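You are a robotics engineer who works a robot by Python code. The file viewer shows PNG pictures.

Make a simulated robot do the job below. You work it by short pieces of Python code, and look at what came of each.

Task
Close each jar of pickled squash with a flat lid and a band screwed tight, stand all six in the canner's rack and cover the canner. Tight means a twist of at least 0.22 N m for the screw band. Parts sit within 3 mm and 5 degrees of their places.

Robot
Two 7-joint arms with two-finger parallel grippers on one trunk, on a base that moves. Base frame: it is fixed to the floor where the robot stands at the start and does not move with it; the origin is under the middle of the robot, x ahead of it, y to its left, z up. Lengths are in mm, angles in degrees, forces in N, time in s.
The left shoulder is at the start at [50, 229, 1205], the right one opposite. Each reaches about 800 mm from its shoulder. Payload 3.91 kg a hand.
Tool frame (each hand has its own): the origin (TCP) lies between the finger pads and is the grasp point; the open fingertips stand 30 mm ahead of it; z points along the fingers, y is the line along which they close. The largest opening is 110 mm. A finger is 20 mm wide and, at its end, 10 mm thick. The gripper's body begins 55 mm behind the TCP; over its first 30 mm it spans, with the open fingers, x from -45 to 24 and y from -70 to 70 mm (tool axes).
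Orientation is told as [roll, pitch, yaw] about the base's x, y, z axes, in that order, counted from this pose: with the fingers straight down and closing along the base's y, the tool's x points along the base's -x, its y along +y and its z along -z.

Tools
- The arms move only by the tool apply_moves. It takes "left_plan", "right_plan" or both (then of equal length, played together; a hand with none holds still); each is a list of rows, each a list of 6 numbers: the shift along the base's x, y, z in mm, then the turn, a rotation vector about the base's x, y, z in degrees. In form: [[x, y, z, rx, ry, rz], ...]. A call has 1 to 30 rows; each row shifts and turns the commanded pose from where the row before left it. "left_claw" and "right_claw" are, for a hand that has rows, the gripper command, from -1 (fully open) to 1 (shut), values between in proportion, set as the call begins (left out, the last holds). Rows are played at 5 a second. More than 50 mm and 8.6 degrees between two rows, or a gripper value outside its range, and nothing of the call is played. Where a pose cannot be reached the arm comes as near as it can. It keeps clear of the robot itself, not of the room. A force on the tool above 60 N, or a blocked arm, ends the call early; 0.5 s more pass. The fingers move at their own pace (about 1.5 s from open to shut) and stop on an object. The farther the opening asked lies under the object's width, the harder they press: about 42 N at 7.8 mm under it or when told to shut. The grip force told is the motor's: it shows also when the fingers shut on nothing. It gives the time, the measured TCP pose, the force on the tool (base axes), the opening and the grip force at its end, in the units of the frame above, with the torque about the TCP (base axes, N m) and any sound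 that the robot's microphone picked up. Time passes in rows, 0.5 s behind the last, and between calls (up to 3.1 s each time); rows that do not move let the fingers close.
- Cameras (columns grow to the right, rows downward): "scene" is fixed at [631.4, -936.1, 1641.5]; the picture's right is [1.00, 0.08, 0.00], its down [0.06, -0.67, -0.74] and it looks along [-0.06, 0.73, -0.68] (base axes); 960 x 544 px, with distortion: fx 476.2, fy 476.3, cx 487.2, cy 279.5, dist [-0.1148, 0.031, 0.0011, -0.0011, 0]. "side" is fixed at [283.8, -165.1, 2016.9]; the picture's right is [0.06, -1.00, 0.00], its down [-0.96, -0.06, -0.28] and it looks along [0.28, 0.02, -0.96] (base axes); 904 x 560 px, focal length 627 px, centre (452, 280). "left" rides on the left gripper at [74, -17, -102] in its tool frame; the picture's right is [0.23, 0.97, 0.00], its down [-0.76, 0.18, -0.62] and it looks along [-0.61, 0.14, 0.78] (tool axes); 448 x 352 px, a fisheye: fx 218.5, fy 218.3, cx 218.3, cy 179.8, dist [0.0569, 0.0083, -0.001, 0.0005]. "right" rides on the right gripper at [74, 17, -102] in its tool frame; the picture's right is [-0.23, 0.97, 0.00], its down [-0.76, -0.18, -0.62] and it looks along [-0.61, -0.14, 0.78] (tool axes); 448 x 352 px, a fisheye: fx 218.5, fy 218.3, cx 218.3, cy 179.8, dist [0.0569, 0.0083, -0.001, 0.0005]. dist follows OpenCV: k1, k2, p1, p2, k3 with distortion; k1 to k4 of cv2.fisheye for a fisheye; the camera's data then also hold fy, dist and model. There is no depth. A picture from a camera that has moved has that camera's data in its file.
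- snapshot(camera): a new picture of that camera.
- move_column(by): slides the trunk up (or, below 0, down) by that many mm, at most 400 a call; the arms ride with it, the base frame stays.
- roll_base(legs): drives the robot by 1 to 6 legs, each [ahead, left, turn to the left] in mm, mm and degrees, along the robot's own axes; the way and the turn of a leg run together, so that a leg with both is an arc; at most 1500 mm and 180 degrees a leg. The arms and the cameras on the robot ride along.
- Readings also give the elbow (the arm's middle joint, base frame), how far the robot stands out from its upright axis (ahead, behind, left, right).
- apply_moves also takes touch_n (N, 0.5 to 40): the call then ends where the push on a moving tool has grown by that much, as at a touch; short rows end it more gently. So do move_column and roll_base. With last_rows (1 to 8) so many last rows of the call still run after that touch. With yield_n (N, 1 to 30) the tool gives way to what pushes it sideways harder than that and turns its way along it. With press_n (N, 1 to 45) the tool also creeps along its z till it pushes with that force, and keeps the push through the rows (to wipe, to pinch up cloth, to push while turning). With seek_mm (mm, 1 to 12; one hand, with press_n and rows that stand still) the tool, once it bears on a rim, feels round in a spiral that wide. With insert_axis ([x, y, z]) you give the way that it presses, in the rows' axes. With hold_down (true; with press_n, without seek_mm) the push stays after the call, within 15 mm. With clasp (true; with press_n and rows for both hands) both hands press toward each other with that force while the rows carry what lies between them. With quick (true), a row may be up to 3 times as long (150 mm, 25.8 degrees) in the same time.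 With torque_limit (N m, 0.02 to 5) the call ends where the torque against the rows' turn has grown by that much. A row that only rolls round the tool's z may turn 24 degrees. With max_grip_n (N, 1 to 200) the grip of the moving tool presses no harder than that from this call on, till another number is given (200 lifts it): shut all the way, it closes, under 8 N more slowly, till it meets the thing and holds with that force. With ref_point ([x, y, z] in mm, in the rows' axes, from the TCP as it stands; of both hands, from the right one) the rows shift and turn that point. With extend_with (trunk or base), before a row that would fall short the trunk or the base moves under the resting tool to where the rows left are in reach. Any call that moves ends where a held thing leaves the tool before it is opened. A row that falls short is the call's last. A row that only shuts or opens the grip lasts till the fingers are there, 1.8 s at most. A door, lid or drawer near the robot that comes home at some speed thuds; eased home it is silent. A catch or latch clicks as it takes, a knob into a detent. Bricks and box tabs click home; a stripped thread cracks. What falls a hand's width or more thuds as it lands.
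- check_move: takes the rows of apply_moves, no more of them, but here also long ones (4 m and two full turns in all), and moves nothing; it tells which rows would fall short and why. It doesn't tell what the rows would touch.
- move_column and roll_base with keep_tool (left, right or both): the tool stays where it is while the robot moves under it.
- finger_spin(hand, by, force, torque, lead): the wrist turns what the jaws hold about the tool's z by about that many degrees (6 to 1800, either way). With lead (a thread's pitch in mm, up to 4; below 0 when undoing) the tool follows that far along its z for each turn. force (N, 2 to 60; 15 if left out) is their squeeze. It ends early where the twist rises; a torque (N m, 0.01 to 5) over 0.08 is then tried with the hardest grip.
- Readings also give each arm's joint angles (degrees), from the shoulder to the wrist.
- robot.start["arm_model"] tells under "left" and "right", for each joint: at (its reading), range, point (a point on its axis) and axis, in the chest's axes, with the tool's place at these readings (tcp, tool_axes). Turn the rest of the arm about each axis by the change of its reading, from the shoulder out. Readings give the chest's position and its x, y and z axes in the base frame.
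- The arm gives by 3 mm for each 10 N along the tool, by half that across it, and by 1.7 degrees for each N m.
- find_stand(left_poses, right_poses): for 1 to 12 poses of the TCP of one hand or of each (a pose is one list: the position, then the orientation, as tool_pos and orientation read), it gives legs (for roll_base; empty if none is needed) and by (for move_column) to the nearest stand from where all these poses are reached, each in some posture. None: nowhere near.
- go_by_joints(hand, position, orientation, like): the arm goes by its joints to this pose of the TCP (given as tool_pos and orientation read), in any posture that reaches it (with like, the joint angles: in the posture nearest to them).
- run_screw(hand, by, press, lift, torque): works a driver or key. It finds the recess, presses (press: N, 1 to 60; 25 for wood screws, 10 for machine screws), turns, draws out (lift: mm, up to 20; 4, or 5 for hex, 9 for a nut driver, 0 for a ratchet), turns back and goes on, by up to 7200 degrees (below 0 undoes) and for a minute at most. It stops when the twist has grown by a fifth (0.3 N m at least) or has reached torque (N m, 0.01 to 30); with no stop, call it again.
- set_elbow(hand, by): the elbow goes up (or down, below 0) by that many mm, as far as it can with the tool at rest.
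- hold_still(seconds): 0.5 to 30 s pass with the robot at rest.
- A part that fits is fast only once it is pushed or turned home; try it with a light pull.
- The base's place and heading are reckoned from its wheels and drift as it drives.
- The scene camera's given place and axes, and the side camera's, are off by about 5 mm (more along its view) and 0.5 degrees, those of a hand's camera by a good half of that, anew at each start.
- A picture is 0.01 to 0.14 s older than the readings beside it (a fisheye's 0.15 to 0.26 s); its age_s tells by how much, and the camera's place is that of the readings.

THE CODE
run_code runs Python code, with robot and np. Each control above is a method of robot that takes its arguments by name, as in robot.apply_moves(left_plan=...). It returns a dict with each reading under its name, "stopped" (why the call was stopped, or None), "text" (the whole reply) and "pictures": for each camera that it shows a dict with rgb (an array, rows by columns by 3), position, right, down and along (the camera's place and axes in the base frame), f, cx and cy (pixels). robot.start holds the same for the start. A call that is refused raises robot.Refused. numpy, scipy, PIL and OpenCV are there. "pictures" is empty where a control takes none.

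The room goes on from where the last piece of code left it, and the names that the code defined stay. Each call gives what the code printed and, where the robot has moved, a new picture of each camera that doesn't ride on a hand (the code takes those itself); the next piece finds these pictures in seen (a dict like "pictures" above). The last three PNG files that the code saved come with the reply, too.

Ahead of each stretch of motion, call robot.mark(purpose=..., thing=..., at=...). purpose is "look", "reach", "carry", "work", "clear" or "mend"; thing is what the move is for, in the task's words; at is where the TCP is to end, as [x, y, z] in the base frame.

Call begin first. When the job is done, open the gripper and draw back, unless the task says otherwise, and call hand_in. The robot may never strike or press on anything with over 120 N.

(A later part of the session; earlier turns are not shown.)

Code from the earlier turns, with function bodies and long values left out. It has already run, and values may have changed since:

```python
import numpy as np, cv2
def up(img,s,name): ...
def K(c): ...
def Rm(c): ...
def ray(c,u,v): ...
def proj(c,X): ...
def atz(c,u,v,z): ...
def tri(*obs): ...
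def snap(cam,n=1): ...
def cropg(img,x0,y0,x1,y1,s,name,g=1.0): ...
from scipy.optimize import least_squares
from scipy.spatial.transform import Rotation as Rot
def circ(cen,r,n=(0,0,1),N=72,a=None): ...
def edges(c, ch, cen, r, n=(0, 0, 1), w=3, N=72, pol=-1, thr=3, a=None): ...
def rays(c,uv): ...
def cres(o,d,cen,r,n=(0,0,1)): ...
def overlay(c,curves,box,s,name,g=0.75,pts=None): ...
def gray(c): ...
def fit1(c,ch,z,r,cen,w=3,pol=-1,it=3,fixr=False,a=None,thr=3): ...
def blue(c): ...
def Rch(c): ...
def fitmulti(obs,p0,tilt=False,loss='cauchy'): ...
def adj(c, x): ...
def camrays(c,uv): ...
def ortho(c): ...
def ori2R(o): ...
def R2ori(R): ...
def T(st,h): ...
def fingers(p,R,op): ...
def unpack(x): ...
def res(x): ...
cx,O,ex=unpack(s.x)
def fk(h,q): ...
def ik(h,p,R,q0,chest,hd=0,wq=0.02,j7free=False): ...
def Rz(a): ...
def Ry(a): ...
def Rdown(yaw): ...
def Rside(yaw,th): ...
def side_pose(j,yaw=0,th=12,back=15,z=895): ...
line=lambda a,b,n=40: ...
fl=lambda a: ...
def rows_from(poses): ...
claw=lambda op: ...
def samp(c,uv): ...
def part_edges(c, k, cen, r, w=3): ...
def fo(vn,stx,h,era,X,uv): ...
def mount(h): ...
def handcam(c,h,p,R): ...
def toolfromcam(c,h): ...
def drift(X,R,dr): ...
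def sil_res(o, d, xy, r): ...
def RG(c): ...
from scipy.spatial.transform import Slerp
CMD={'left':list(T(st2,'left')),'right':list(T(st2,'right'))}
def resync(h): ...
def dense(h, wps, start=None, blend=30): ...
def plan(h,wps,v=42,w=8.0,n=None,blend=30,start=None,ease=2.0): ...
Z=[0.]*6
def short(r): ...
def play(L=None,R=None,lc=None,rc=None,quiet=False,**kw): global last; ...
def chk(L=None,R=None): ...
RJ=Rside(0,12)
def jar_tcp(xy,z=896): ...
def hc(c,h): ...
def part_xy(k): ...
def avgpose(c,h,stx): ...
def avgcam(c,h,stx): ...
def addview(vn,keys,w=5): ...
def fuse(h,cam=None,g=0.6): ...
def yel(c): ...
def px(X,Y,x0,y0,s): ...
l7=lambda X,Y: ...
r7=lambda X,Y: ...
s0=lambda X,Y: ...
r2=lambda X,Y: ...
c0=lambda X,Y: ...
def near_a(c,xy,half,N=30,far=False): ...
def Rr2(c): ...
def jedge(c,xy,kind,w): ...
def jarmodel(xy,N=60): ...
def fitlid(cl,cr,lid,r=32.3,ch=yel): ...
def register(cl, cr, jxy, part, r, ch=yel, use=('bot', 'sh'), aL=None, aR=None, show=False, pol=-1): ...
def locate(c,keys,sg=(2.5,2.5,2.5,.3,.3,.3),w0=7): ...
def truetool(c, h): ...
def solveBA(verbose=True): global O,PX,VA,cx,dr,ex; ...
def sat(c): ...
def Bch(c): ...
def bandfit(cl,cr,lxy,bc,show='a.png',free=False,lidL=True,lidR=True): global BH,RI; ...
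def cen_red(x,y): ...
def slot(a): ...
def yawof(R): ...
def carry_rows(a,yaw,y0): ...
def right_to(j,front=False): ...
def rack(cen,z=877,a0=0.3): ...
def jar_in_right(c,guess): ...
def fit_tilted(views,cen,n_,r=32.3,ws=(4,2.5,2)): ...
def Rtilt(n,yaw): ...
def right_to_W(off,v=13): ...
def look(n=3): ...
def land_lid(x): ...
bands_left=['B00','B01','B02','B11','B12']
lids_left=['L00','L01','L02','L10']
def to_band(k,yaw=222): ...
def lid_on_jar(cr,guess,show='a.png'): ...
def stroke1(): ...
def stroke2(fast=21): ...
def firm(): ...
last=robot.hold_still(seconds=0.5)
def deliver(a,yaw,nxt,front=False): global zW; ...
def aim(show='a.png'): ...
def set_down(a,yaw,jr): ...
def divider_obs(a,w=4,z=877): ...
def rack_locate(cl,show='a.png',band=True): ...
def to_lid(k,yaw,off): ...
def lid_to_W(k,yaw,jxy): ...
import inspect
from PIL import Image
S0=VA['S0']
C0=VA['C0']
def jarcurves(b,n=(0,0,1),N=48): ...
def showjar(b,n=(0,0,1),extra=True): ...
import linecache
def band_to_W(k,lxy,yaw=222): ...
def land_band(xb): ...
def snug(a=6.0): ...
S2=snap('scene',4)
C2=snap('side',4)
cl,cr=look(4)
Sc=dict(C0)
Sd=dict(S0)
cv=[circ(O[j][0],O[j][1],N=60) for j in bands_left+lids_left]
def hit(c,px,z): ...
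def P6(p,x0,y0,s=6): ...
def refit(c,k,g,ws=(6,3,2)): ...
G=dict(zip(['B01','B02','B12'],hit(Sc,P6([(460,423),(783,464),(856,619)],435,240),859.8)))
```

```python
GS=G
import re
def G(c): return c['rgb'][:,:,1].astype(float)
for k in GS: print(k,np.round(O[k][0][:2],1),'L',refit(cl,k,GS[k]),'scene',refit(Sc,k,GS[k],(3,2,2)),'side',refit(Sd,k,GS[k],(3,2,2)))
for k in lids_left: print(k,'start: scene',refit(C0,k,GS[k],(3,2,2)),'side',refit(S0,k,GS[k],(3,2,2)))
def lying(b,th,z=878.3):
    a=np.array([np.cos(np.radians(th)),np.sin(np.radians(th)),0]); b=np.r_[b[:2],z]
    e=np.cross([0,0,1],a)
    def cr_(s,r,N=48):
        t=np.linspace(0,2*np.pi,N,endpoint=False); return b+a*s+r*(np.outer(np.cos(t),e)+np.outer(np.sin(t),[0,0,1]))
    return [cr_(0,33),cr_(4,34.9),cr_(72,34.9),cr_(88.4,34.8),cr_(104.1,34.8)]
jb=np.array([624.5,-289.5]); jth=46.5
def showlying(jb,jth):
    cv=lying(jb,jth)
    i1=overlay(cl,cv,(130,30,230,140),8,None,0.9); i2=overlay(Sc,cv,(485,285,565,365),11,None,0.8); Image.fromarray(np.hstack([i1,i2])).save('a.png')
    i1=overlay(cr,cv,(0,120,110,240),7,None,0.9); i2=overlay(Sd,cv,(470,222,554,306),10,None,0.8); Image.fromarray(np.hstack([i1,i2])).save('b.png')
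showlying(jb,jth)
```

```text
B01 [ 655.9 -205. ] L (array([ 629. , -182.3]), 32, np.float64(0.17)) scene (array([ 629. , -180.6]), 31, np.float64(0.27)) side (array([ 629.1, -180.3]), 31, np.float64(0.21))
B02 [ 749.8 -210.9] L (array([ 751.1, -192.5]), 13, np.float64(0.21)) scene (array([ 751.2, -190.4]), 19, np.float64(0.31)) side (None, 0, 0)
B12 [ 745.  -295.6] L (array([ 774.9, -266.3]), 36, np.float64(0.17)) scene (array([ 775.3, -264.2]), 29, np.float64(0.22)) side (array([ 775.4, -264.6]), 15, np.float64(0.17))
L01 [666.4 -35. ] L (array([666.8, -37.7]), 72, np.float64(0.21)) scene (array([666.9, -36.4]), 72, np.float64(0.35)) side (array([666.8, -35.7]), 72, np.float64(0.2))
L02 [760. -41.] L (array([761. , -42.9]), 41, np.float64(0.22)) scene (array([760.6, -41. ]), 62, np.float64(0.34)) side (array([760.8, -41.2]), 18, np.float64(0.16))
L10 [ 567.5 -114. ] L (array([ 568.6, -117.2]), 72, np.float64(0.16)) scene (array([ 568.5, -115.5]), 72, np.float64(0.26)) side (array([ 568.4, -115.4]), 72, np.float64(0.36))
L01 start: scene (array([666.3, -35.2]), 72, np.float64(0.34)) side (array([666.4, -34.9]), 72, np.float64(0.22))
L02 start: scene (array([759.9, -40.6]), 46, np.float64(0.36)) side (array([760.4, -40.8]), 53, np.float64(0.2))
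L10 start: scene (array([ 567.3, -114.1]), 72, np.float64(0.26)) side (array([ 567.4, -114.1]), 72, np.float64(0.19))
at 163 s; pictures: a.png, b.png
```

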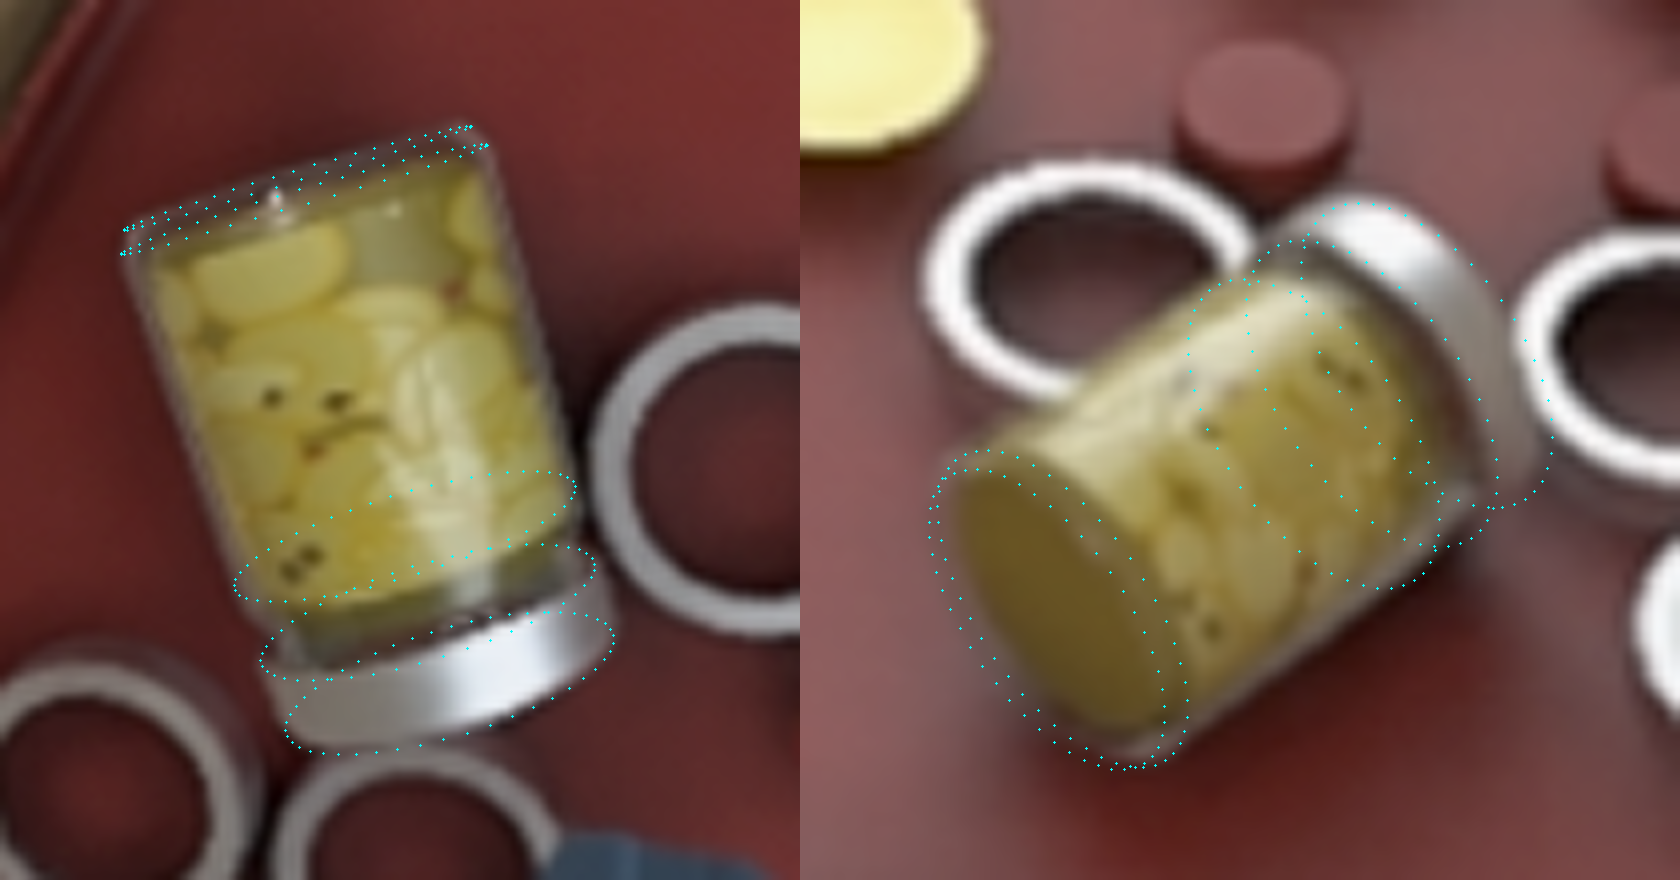

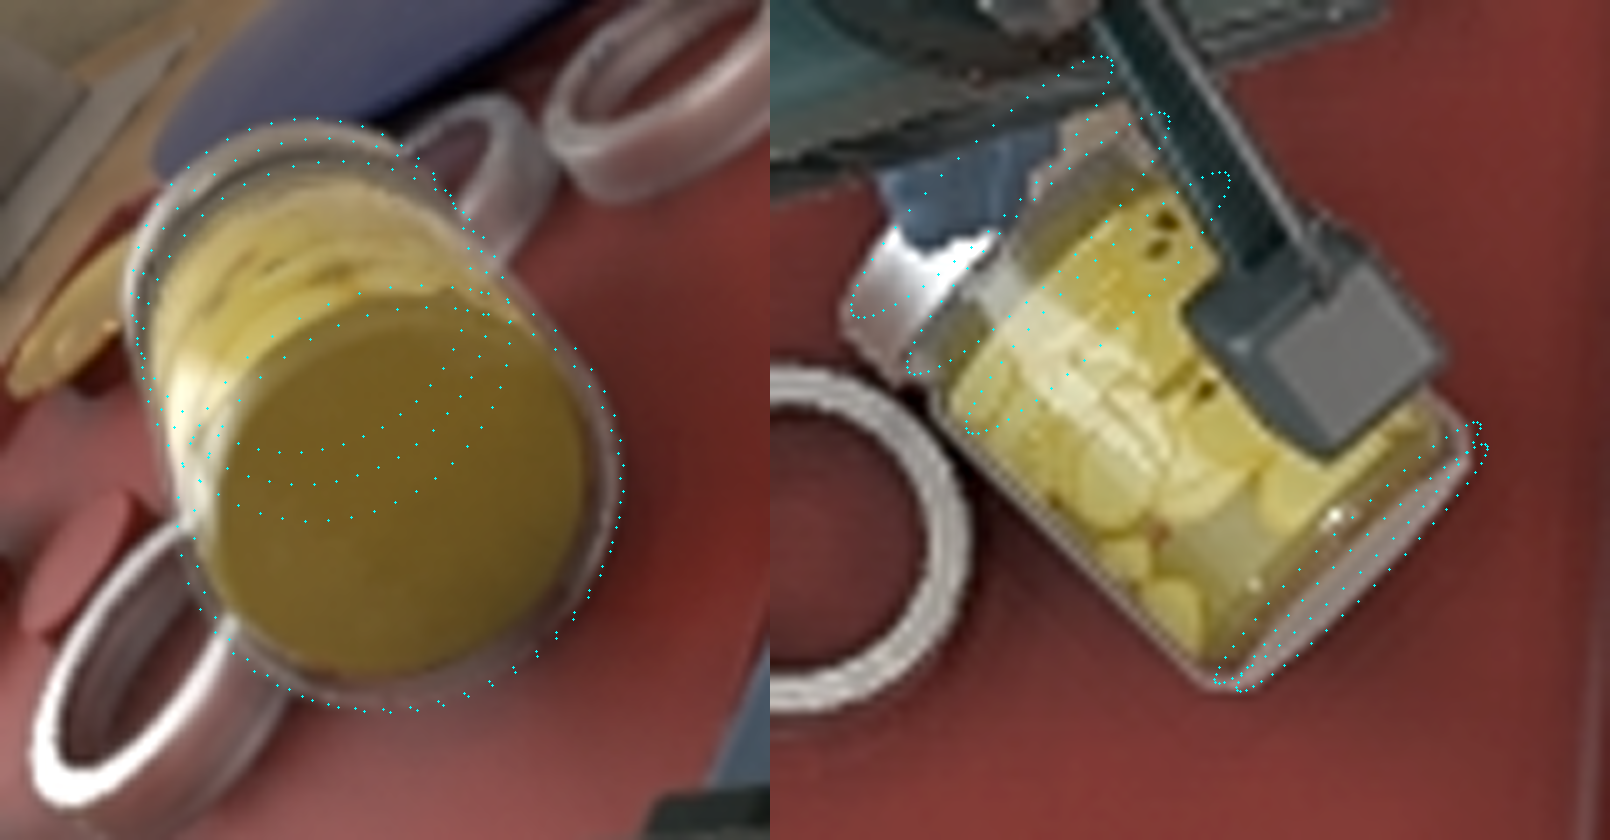

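```python
for k,v in {'B01':(629.0,-180.5),'B02':(751.2,-190.6),'B12':(775.2,-264.4),'L01':(666.85,-36.0),'L02':(760.7,-41.2),'L10':(568.5,-115.4)}.items():
    O[k]=([v[0],v[1],O[k][0][2]],O[k][1],O[k][2])
jb=np.array([624.5,-287.8]); jth=46.8
def lygrip(jb,jth,s=52,back=15.3):
    a=np.array([np.cos(np.radians(jth)),np.sin(np.radians(jth)),0]); c_,s_=RJ[2,0],-RJ[2,2]
    tx=c_*a-s_*np.array([0,0,1.]); tz=-s_*a-c_*np.array([0,0,1.]); R=np.c_[tx,np.cross(tz,tx),tz]
    P=np.r_[jb,878.3]+s*a; return P-back*tz,R,P
gp,RG,Pj=lygrip(jb,jth); print(gp,R2ori(RG),RJ)
resync('left'); resync('right')
sl=lambda A,B,t: Slerp([0,1],Rot.from_matrix(np.array([A,B])))(t).as_matrix()
p=CMD['right'][0].copy(); R0_=CMD['right'][1]
Rr_=plan('right',[(p+[5,15,70],sl(R0_,RG,.2),40),(gp+[5,-40,115],sl(R0_,RG,.85),40),(gp-60*RG[:,2],RG)],v=36,w=7,ease=2.5)
Lr=plan('left',[(np.array([590,-10,1118.]),Rdown(40))],v=40)
print(len(Lr),len(Rr_)); print(chk(Lr,Rr_))
full=Rr_+[fl(np.r_[60*RG[:,2],0,0,0])]
print(chk(Lr,full))
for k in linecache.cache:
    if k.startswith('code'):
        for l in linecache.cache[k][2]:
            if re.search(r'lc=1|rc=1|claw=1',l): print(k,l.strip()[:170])
```

```text
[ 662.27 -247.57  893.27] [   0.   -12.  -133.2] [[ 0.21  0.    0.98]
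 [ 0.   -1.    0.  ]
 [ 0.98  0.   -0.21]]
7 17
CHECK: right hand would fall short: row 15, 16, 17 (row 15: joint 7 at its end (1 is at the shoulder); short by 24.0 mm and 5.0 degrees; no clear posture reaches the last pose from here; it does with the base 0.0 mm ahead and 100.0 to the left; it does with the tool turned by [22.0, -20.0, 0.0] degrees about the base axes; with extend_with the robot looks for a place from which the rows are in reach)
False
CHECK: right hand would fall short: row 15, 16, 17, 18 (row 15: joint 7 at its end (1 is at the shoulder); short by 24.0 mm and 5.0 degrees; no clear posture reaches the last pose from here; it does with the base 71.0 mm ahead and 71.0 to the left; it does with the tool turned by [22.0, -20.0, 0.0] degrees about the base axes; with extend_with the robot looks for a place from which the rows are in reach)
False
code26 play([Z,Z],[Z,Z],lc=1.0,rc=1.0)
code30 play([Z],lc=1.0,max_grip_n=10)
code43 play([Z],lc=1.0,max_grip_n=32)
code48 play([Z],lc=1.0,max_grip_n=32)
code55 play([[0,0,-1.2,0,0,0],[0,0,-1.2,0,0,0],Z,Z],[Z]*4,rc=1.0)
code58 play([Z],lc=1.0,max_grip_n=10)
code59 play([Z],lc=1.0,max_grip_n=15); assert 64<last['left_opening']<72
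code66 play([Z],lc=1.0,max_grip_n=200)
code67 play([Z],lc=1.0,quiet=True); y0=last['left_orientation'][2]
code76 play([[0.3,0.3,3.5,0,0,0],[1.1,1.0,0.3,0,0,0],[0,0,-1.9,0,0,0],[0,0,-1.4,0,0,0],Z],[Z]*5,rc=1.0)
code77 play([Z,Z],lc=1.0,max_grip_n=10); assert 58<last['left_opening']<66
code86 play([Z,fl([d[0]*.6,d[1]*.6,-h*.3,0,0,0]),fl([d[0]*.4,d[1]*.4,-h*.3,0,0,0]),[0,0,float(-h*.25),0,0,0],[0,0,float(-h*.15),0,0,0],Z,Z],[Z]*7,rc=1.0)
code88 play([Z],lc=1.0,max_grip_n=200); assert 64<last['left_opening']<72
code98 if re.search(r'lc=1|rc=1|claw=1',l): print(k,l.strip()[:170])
at 163 s; pictures: scene, side
```

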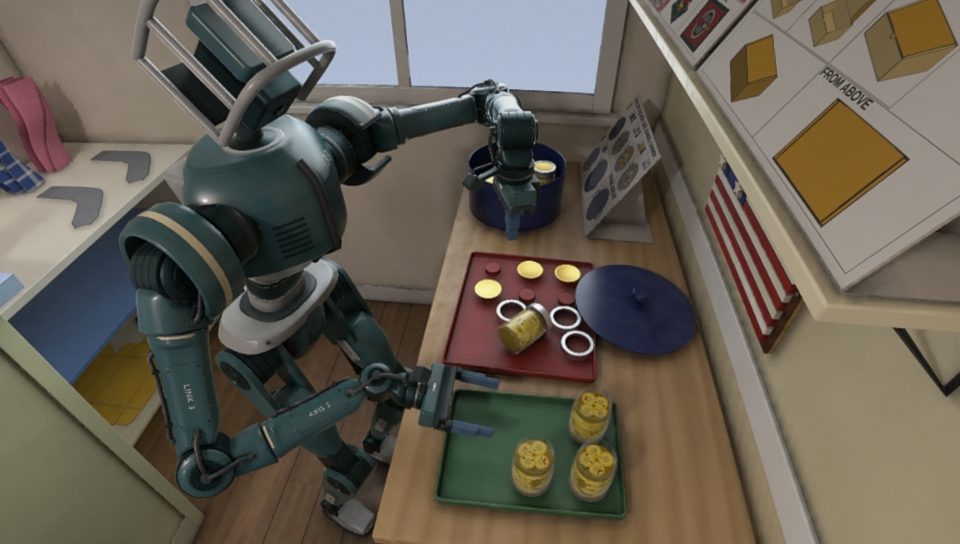

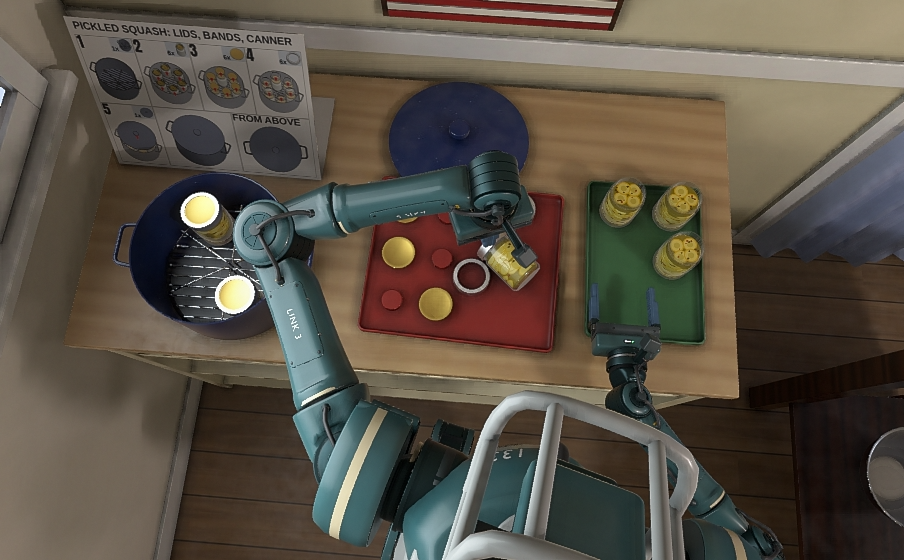

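```python
import types
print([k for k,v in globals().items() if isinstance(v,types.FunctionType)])
am=robot.start['arm_model']
for h in ('left','right'):
    print(h,am[h].keys() if isinstance(am[h],dict) else type(am[h]))
print(am['right'])
```

```text
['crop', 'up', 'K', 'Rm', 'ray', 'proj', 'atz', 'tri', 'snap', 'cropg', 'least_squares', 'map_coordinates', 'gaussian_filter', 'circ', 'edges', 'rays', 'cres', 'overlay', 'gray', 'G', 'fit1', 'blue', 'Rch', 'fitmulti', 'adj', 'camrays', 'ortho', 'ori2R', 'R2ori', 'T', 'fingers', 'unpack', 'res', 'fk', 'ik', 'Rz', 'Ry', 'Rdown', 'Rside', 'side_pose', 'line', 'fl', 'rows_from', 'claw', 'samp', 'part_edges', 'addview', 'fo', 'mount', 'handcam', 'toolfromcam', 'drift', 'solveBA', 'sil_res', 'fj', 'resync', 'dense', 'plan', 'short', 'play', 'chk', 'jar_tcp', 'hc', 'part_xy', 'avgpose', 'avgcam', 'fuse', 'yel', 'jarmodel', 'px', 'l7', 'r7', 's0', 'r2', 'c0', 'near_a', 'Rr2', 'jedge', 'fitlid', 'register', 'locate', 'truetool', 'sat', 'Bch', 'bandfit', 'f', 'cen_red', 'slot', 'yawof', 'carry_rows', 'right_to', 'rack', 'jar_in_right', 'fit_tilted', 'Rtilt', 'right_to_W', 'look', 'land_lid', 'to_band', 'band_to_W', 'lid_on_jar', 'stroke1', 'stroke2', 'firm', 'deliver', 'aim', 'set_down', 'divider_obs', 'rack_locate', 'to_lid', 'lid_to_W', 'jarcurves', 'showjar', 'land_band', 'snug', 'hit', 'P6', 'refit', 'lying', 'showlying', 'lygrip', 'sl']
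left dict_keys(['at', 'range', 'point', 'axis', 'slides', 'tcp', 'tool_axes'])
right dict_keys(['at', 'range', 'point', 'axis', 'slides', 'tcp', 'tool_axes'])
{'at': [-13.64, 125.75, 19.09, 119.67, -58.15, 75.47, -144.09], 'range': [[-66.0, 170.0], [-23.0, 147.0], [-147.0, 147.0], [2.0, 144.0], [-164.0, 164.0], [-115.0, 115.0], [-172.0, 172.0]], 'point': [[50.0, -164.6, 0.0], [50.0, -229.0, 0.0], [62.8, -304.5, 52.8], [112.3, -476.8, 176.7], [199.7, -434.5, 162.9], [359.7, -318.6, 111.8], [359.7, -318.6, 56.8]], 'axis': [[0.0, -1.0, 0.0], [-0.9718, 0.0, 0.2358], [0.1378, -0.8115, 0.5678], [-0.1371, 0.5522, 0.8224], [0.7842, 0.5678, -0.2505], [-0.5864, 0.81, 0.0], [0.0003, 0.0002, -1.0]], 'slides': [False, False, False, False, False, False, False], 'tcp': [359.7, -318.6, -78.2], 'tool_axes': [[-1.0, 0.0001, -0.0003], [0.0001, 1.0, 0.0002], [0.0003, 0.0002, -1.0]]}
at 163 s; pictures: none, as the robot has not moved
```

```python
chest=np.array([160.6,-250.5,1206.]); hd=-17.7
ez=np.array([0,0,1.])
def lygrip2(jb,jth,s,al,camup,back=15.):
    a=np.array([np.cos(np.radians(jth)),np.sin(np.radians(jth)),0]); c_,s_=np.cos(np.radians(al)),np.sin(np.radians(al))
    tz=-s_*a-c_*ez; tx=(c_*a-s_*ez)*(1 if camup else -1); R=np.c_[tx,np.cross(tz,tx),tz]
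    P=np.r_[jb,878.3]+s*a; return P-back*tz,R,P,a
def upright(R,a,t,spin):
    e=np.cross(a,ez); return Rz(spin)@Rot.from_rotvec(e*np.radians(90*t)).as_matrix()@R
q0=np.array(last['left_joint angles'])
def track(poses,q):
    out=[]
    for p,R in poses:
        q,er,mg,pts=ik('left',p,R,q,chest,hd); out.append((q,er,mg.min(),pts))
    return out
for camup,al in ((True,15),(True,25),(True,35),(False,45),(False,50)):
    gp,RG,Pj,a=lygrip2(jb,jth,55,al,camup)
    qs=q0.copy(); qs[6]=120 if camup else -60
    q,er,mg,pts=ik('left',gp,RG,qs,chest,hd); print(camup,al,'grasp',q.round(),round(er,1),'elbow',pts[3].round())
    for lean in (90,115,140,180):
        spin=lean-(jth+180); poses=[]
        for t in np.linspace(0.1,1,10):
            R=upright(RG,a,t,spin*t); P=Pj+(np.array([600,-461,898.5])-Pj)*t+[0,0,40*min(1,4*t,4*(1-t))]; poses.append((P-15*R[:,2],R))
        o=track(poses,q); print('   lean',lean,'max err',round(max(x[1] for x in o),1),'min margin',round(min(x[2] for x in o)),o[-1][0].round(),'elbow',o[-1][3][3].round(),'rot',np.degrees(Rot.from_matrix(poses[-1][1]@RG.T).magnitude()).round())
```

```text
True 15 grasp [ 75.  40. -91.  87. -87.  73. 110.] 0.0 elbow [ 564.   53. 1140.]
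   lean 90 max err 0.0 min margin 7 [ 34.  25. -59.  89. -82.  26. -60.] elbow [476.  10. 974.] rot 150.0
   lean 115 max err 92.6 min margin 0 [ 108.  -18. -147.  104. -164.   60.  141.] elbow [ 516. -232. 1281.] rot 133.0
   lean 140 max err 28.9 min margin 0 [  99.  -18. -147.  101. -164.   78.  148.] elbow [ 522. -238. 1234.] rot 118.0
   lean 180 max err 0.0 min margin 4 [  77.  -19. -128.   77. -156.  104.  134.] elbow [ 508. -242. 1128.] rot 99.0
True 25 grasp [ 72.  41. -89.  82. -77.  72. 100.] 0.0 elbow [ 559.   60. 1131.]
   lean 90 max err 0.0 min margin 18 [ 50.  29. -78.  92. -96.  21. -32.] elbow [ 527.   13. 1031.] rot 150.0
   lean 115 max err 11.4 min margin 0 [  12.    6.  -36.  103. -157.   45.  -12.] elbow [358. -53. 906.] rot 133.0
   lean 140 max err 10.1 min margin 0 [ 103.  -16. -147.  103. -164.   68.  147.] elbow [ 528. -225. 1254.] rot 118.0
   lean 180 max err 0.0 min margin 7 [  80.  -16. -123.   82. -149.   99.  131.] elbow [ 522. -229. 1144.] rot 99.0
True 35 grasp [ 70.  41. -88.  76. -66.  72.  91.] 0.0 elbow [ 556.   61. 1122.]
   lean 90 max err 0.0 min margin 33 [  58.   28.  -82.   93. -107.   30.  -14.] elbow [ 546.   -0. 1057.] rot 150.0
   lean 115 max err 0.0 min margin 6 [  41.   22.  -68.  103. -158.   48.   29.] elbow [496. -11. 988.] rot 133.0
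   lean 140 max err 0.0 min margin 0 [  92.    3. -129.  104. -164.   63.  119.] elbow [ 574. -141. 1202.] rot 118.0
   lean 180 max err 0.0 min margin 11 [  82.  -12. -119.   84. -143.   94.  127.] elbow [ 534. -215. 1156.] rot 99.0
False 45 grasp [ 68.  40. -87.  69. -55.  75. -99.] 0.0 elbow [ 555.   58. 1112.]
   lean 90 max err 0.0 min margin 1 [  96.   15. -129.   93.  -93.    8. -171.] elbow [ 587.  -76. 1224.] rot 150.0
   lean 115 max err 0.0 min margin 18 [  73.   22. -101.  101. -146.   44. -125.] elbow [ 575.  -40. 1116.] rot 133.0
   lean 140 max err 0.0 min margin 13 [  87.    8. -117.  102. -151.   61.  -81.] elbow [ 580. -115. 1179.] rot 118.0
   lean 180 max err 0.0 min margin 14 [  84.   -9. -115.   85. -134.   88.  -57.] elbow [ 545. -202. 1167.] rot 99.0
False 50 grasp [  67.   39.  -87.   65.  -50.   77. -103.] 0.0 elbow [ 555.   53. 1108.]
   lean 90 max err 1.9 min margin 0 [  97.   14. -128.   92.  -90.   14. -172.] elbow [ 585.  -85. 1231.] rot 150.0
   lean 115 max err 0.0 min margin 27 [  80.   19. -106.  100. -137.   44. -125.] elbow [ 583.  -58. 1148.] rot 133.0
   lean 140 max err 0.0 min margin 21 [  85.    9. -113.  100. -143.   61.  -89.] elbow [ 580. -112. 1173.] rot 118.0
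   lean 180 max err 0.0 min margin 16 [  84.   -7. -112.   84. -131.   86.  -60.] elbow [ 549. -195. 1169.] rot 99.0
at 163 s; pictures: none, as the robot has not moved
```

```python
gp,RG,Pj,a_=lygrip2(jb,jth,58,45,False,back=16.)
print(gp,R2ori(RG),'lowest finger corner z',(gp+30*RG[:,2]-10*RG[:,0])[2])
resync('left'); CMD['left'][0]=CMD['left'][0]+[0,1.2,0]
p=CMD['left'][0].copy(); R0_=CMD['left'][1]
Lr=plan('left',[(gp-115*RG[:,2]+[-10,-10,25],sl(R0_,RG,.8),40),(gp-55*RG[:,2],RG)],v=30,w=7,ease=2.5)+[Z,Z]
print(len(Lr)); assert chk(Lr+[fl(np.r_[55*RG[:,2],0,0,0])])
robot.mark(purpose='mend',thing='dropped jar',at=fl(gp))
play(Lr,lc=claw(86))
cl,cr=look(3)
cv=lying(jb,jth)+[circ(O[j][0],O[j][1],N=60) for j in bands_left+lids_left]
overlay(cl,cv,(60,0,400,260),4,'a.png',0.8)
print(truetool(cl,'L')[0],CMD['left'][0])
```

```text
[ 671.95 -237.27  889.61] [ 0.  45.  46.8] lowest finger corner z 861.3294372515228
13
t165.2 stopped=None
 l [697.9, -207.9, 928.1] [0.0, 45.0, 46.9] F[-0.5, -0.2, 0.3] T[0.01, 0.03, 0.02] op86.5 g0.0 q[67, 42, -77, 65, -60, 86, -99]
 r [584.3, -462.1, 898.9] [-0.5, 78.1, 178.7] F[0.1, 0.0, 0.2] T[0.01, 0.01, 0.01] op92.6 g0.2 q[13, 31, -56, 112, -42, -44, -106] chestz 1208.1
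[ 698.01 -207.75  927.74] [ 698.57 -208.92  928.5 ]
at 165 s; pictures: scene, side, a.png
```

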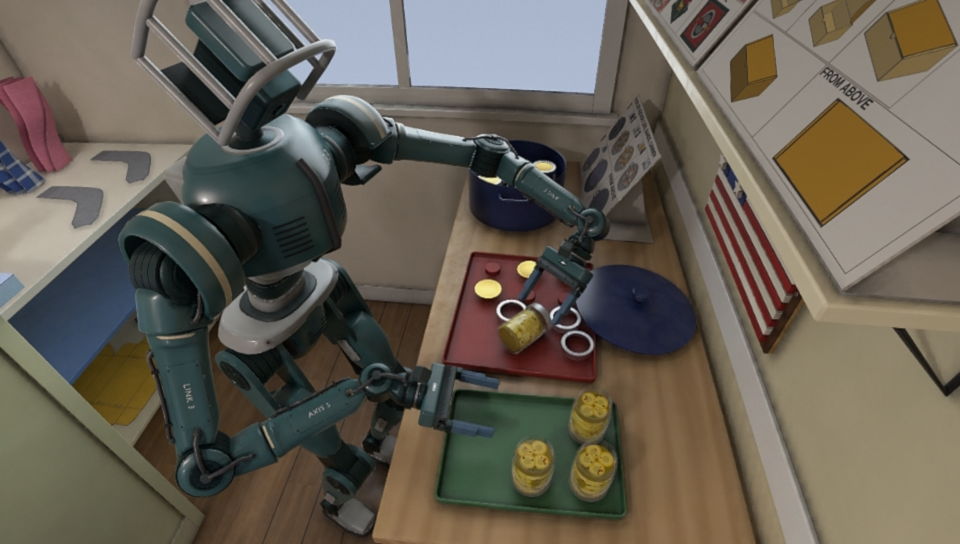

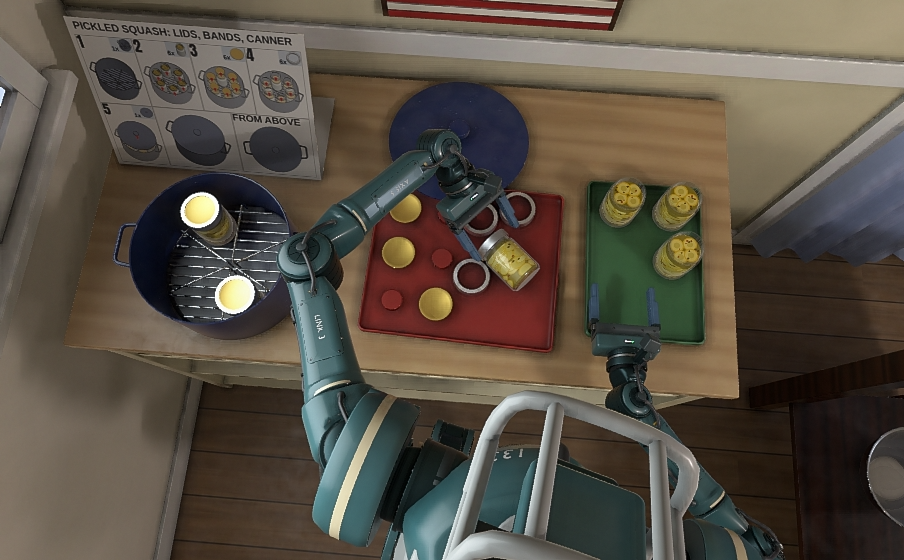

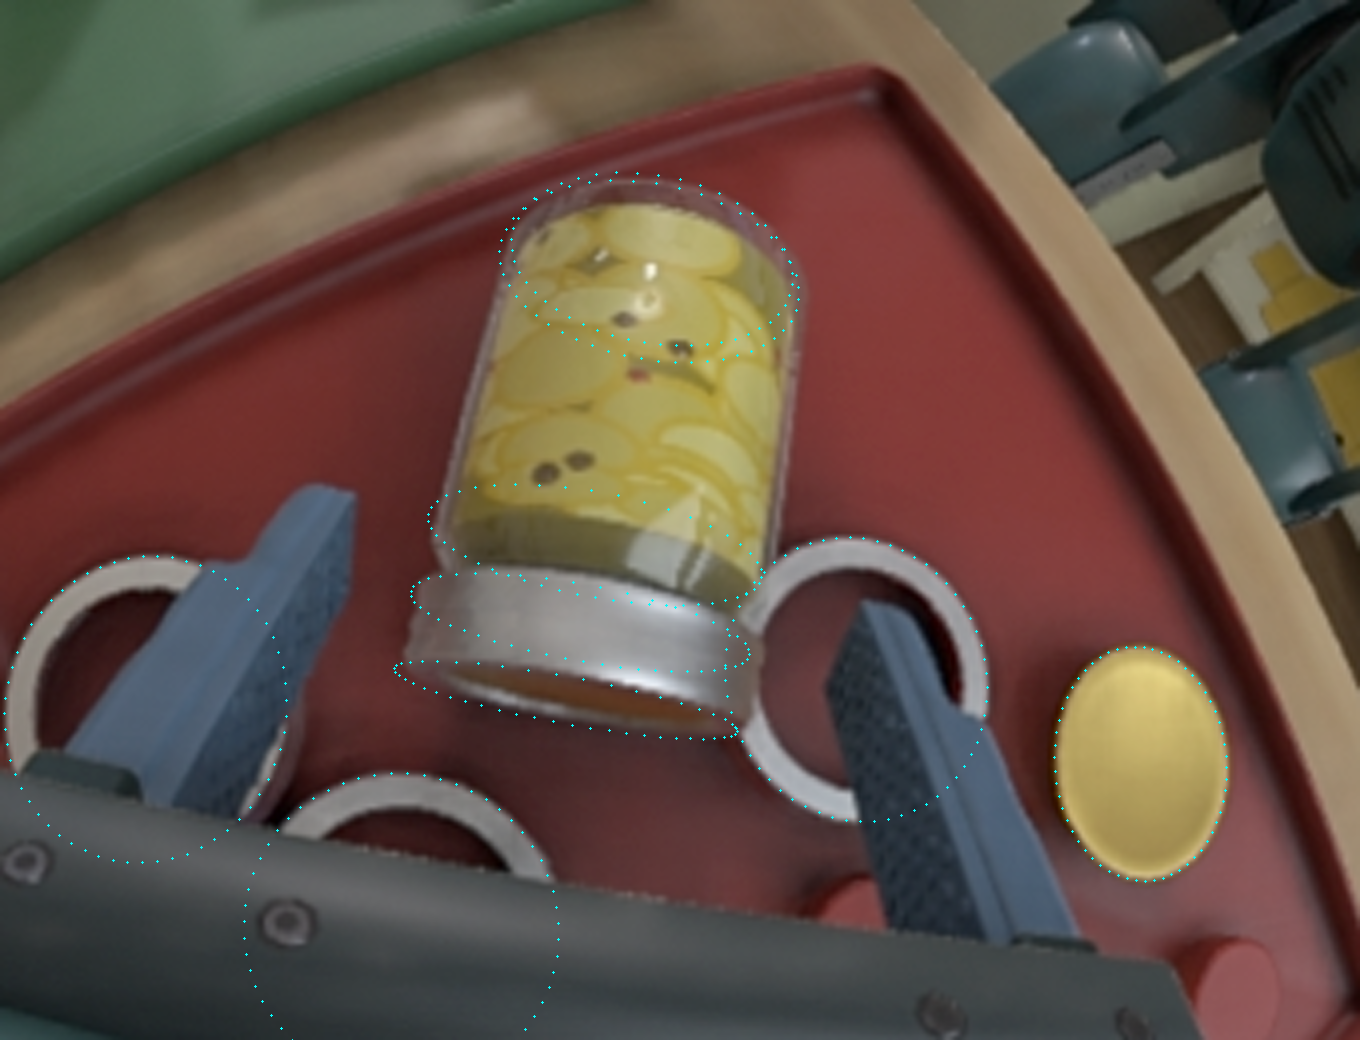

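```python
jb=np.array([624.5,-286.4]); jth=47.4
gp,RG,Pj,a_=lygrip2(jb,jth,58,45,False,back=16.5)
CMD['left'][0]=truetool(cl,'L')[0].copy()
play(plan('left',[(gp,RG)],v=16)+[Z],quiet=True)
play([Z,Z,Z],lc=1.0); assert 66<last['left_opening']<71 and last['left_grasp_force']>35
Q=np.array([592.,-270.]); spin=180-(jth+180)
wp=[]
for t,u,dz in ((0.0,0.0,24),(0.25,0.15,46),(0.5,0.45,52),(0.75,0.8,50),(0.95,0.98,42),(1,1,30)):
    R=upright(RG,a_,t,spin*t); P=np.r_[Pj[:2]+(Q-Pj[:2])*u,878.3+dz]; wp.append((P-16.5*R[:,2],R,12))
Lr=plan('left',wp,v=14,w=6,ease=3)+[Z,Z]; print(len(Lr),wp[-1][0],R2ori(wp[-1][1])); assert len(Lr)<=30 and chk(Lr)
robot.mark(purpose='mend',thing='dropped jar, stood upright',at=fl(wp[-1][0]-[0,0,7]))
play(Lr)
cl,cr=look(3); pt,Rt=truetool(cl,'L'); print(pt,R2ori(Rt))
Pn=pt+16.5*Rt[:,2]
overlay(cl,jarcurves(Pn-[0,0,58])+[circ(Pn+[0,0,46],34.8)],(60,0,400,260),4,'a.png',0.8)
overlay(cr,jarcurves(Pn-[0,0,58])+[circ(Pn+[0,0,46],34.8)],(0,60,200,300),4,'b.png',0.8);
```

```text
t167.8 stopped=None
 l [672.2, -236.1, 891.2] [0.2, 45.1, 47.4] F[-0.7, 0.5, -0.2] T[0.01, 0.0, -0.05] op68.6 g41.7 q[63, 40, -78, 69, -61, 79, -97]
 r [584.2, -462.2, 898.9] [-0.5, 78.1, 178.7] F[-0.3, -0.2, 0.7] T[0.0, -0.03, 0.05] op92.6 g0.1 q[13, 31, -56, 112, -42, -44, -106] chestz 1208.1
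24 [ 580.33 -270.    919.97] [  0. -45.  -0.]
t172.7 stopped=None
 l [580.4, -271.1, 918.9] [0.2, -44.9, -0.1] F[0.8, -0.4, -4.5] T[0.01, 0.02, 0.01] op68.6 g41.8 q[84, 24, -117, 125, -149, 97, -52]
 r [584.4, -462.1, 898.8] [-0.5, 78.1, 178.7] F[0.6, -0.4, -0.7] T[0.06, 0.0, 0.0] op92.6 g0.0 q[14, 31, -56, 112, -41, -44, -106] chestz 1205.1
[ 580.45 -270.65  919.68] [  0.26 -44.88  -0.16]
at 173 s; pictures: scene, side, a.png, b.png
```

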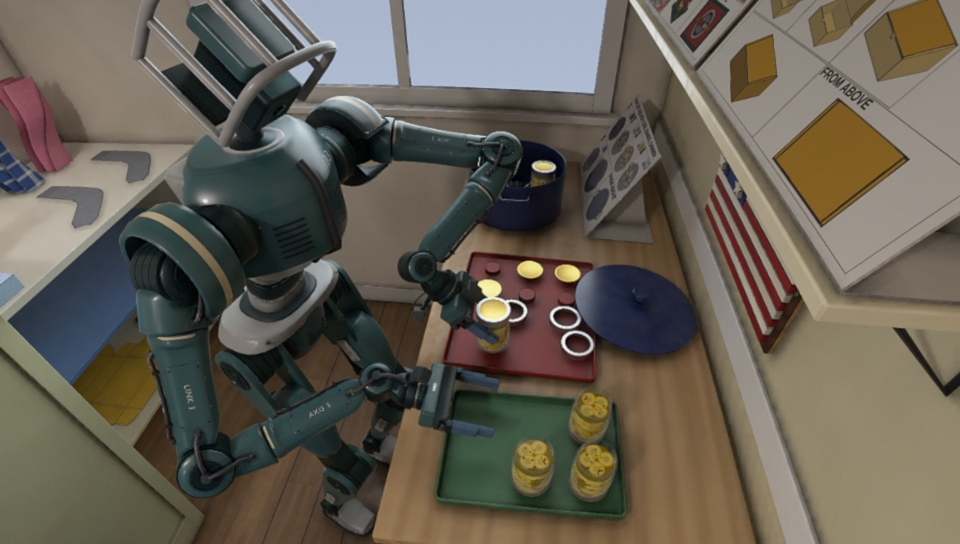

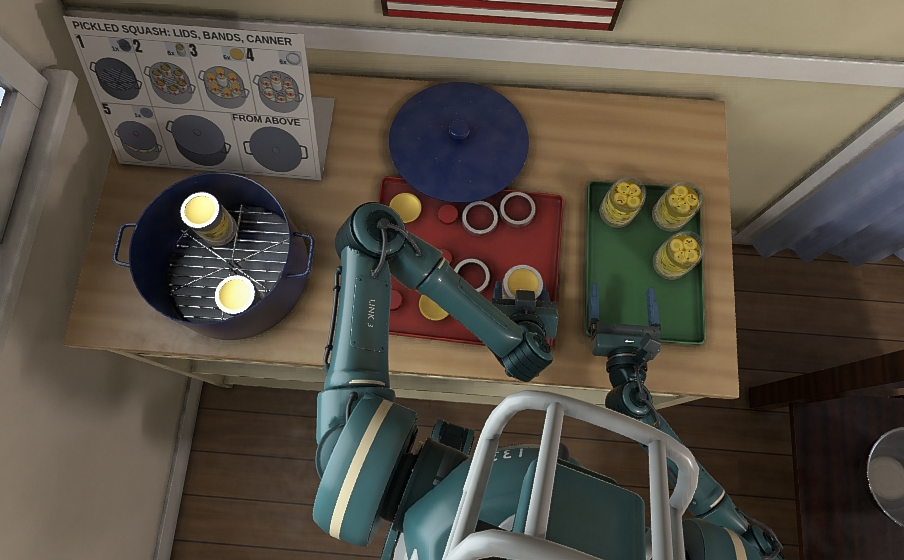

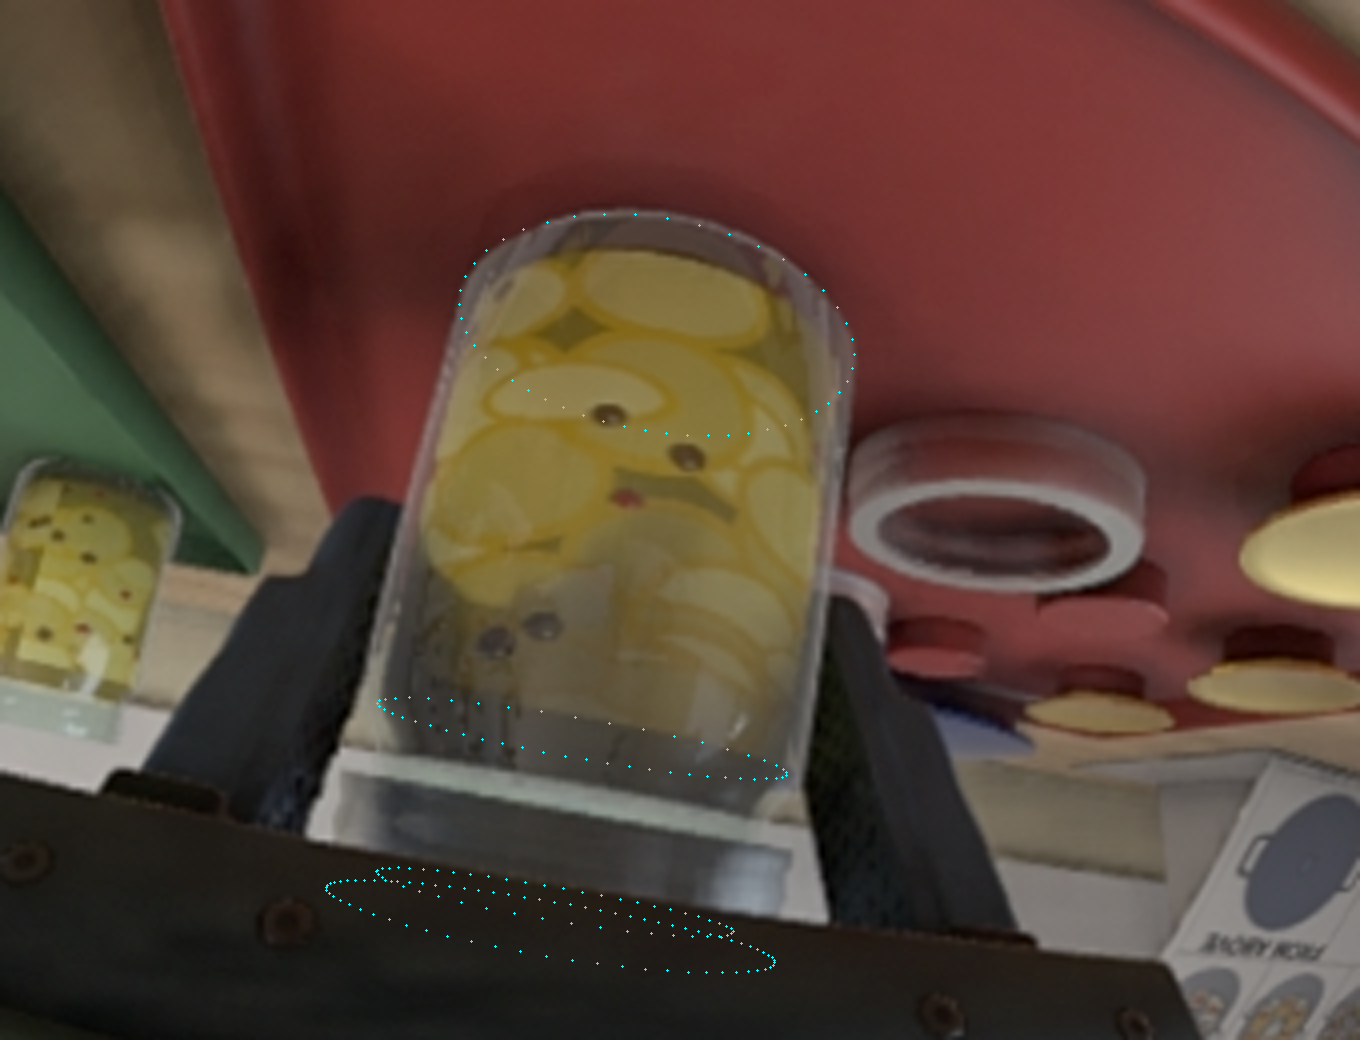

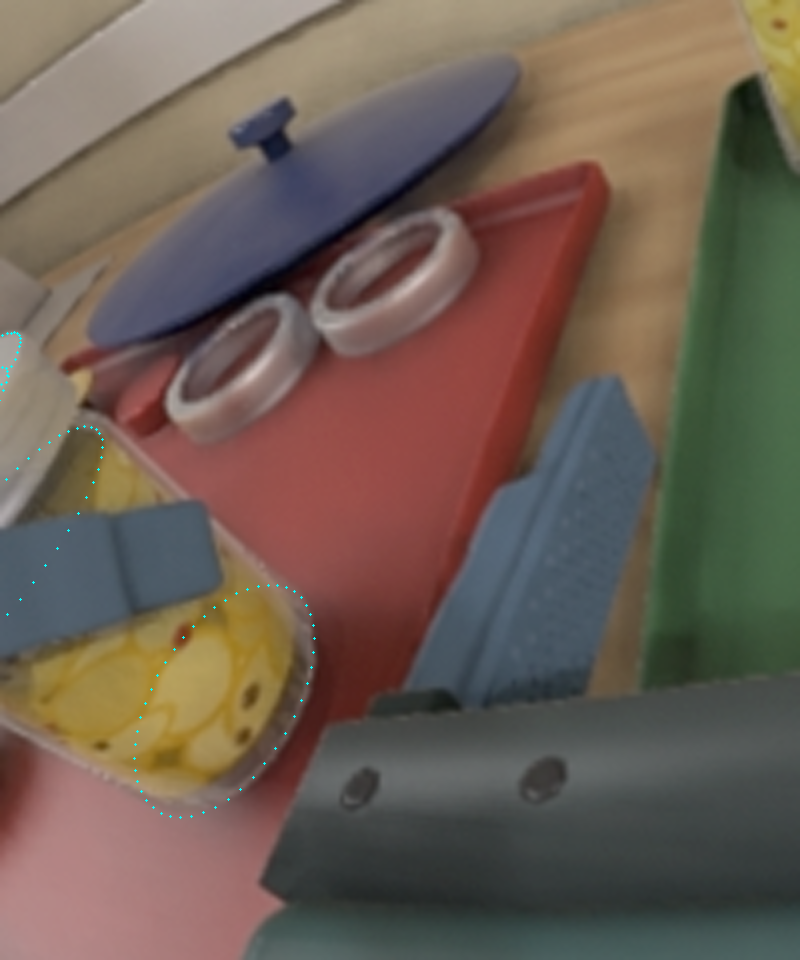

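```python
play([[0,0,-2.5,0,0,0]]*2+[[0,0,-1.5,0,0,0]]*4+[[0,0,-0.5,0,0,0],Z],touch_n=3,last_rows=2)
cl,cr=look(3); pt,Rt=truetool(cl,'L'); print(pt,R2ori(Rt))
Pn=pt+16.5*Rt[:,2]; print(Pn)
S3=snap('scene',3); C3=snap('side',3); Sc['rgb']=S3['rgb']; Sd['rgb']=C3['rgb']
cv=jarcurves([*Pn[:2],843.5])[:1]+[circ([*Pn[:2],947.6],34.8)]
i1=overlay(Sc,cv,(455,280,535,365),10,None,0.8); i2=overlay(Sd,cv,(480,245,565,330),10,None,0.8); Image.fromarray(np.hstack([i1,i2])).save('a.png')
```

```text
t174.7 stopped=None
 l [580.9, -271.6, 914.2] [0.3, -45.3, 0.0] F[0.2, 1.6, -0.5] T[0.0, 0.04, 0.02] op68.6 g41.3 q[83, 24, -117, 124, -150, 97, -52]
 r [584.4, -462.1, 898.9] [-0.5, 78.1, 178.7] F[0.1, 0.4, 0.3] T[0.03, 0.0, 0.0] op92.6 g0.1 q[14, 31, -56, 112, -41, -44, -106] chestz 1205.1
  ! a touch in row 5; it went on from row 7
[ 580.5  -271.77  914.76] [  0.17 -45.32   0.09]
[ 592.23 -271.7   903.16]
at 175 s; pictures: scene, side, a.png
```

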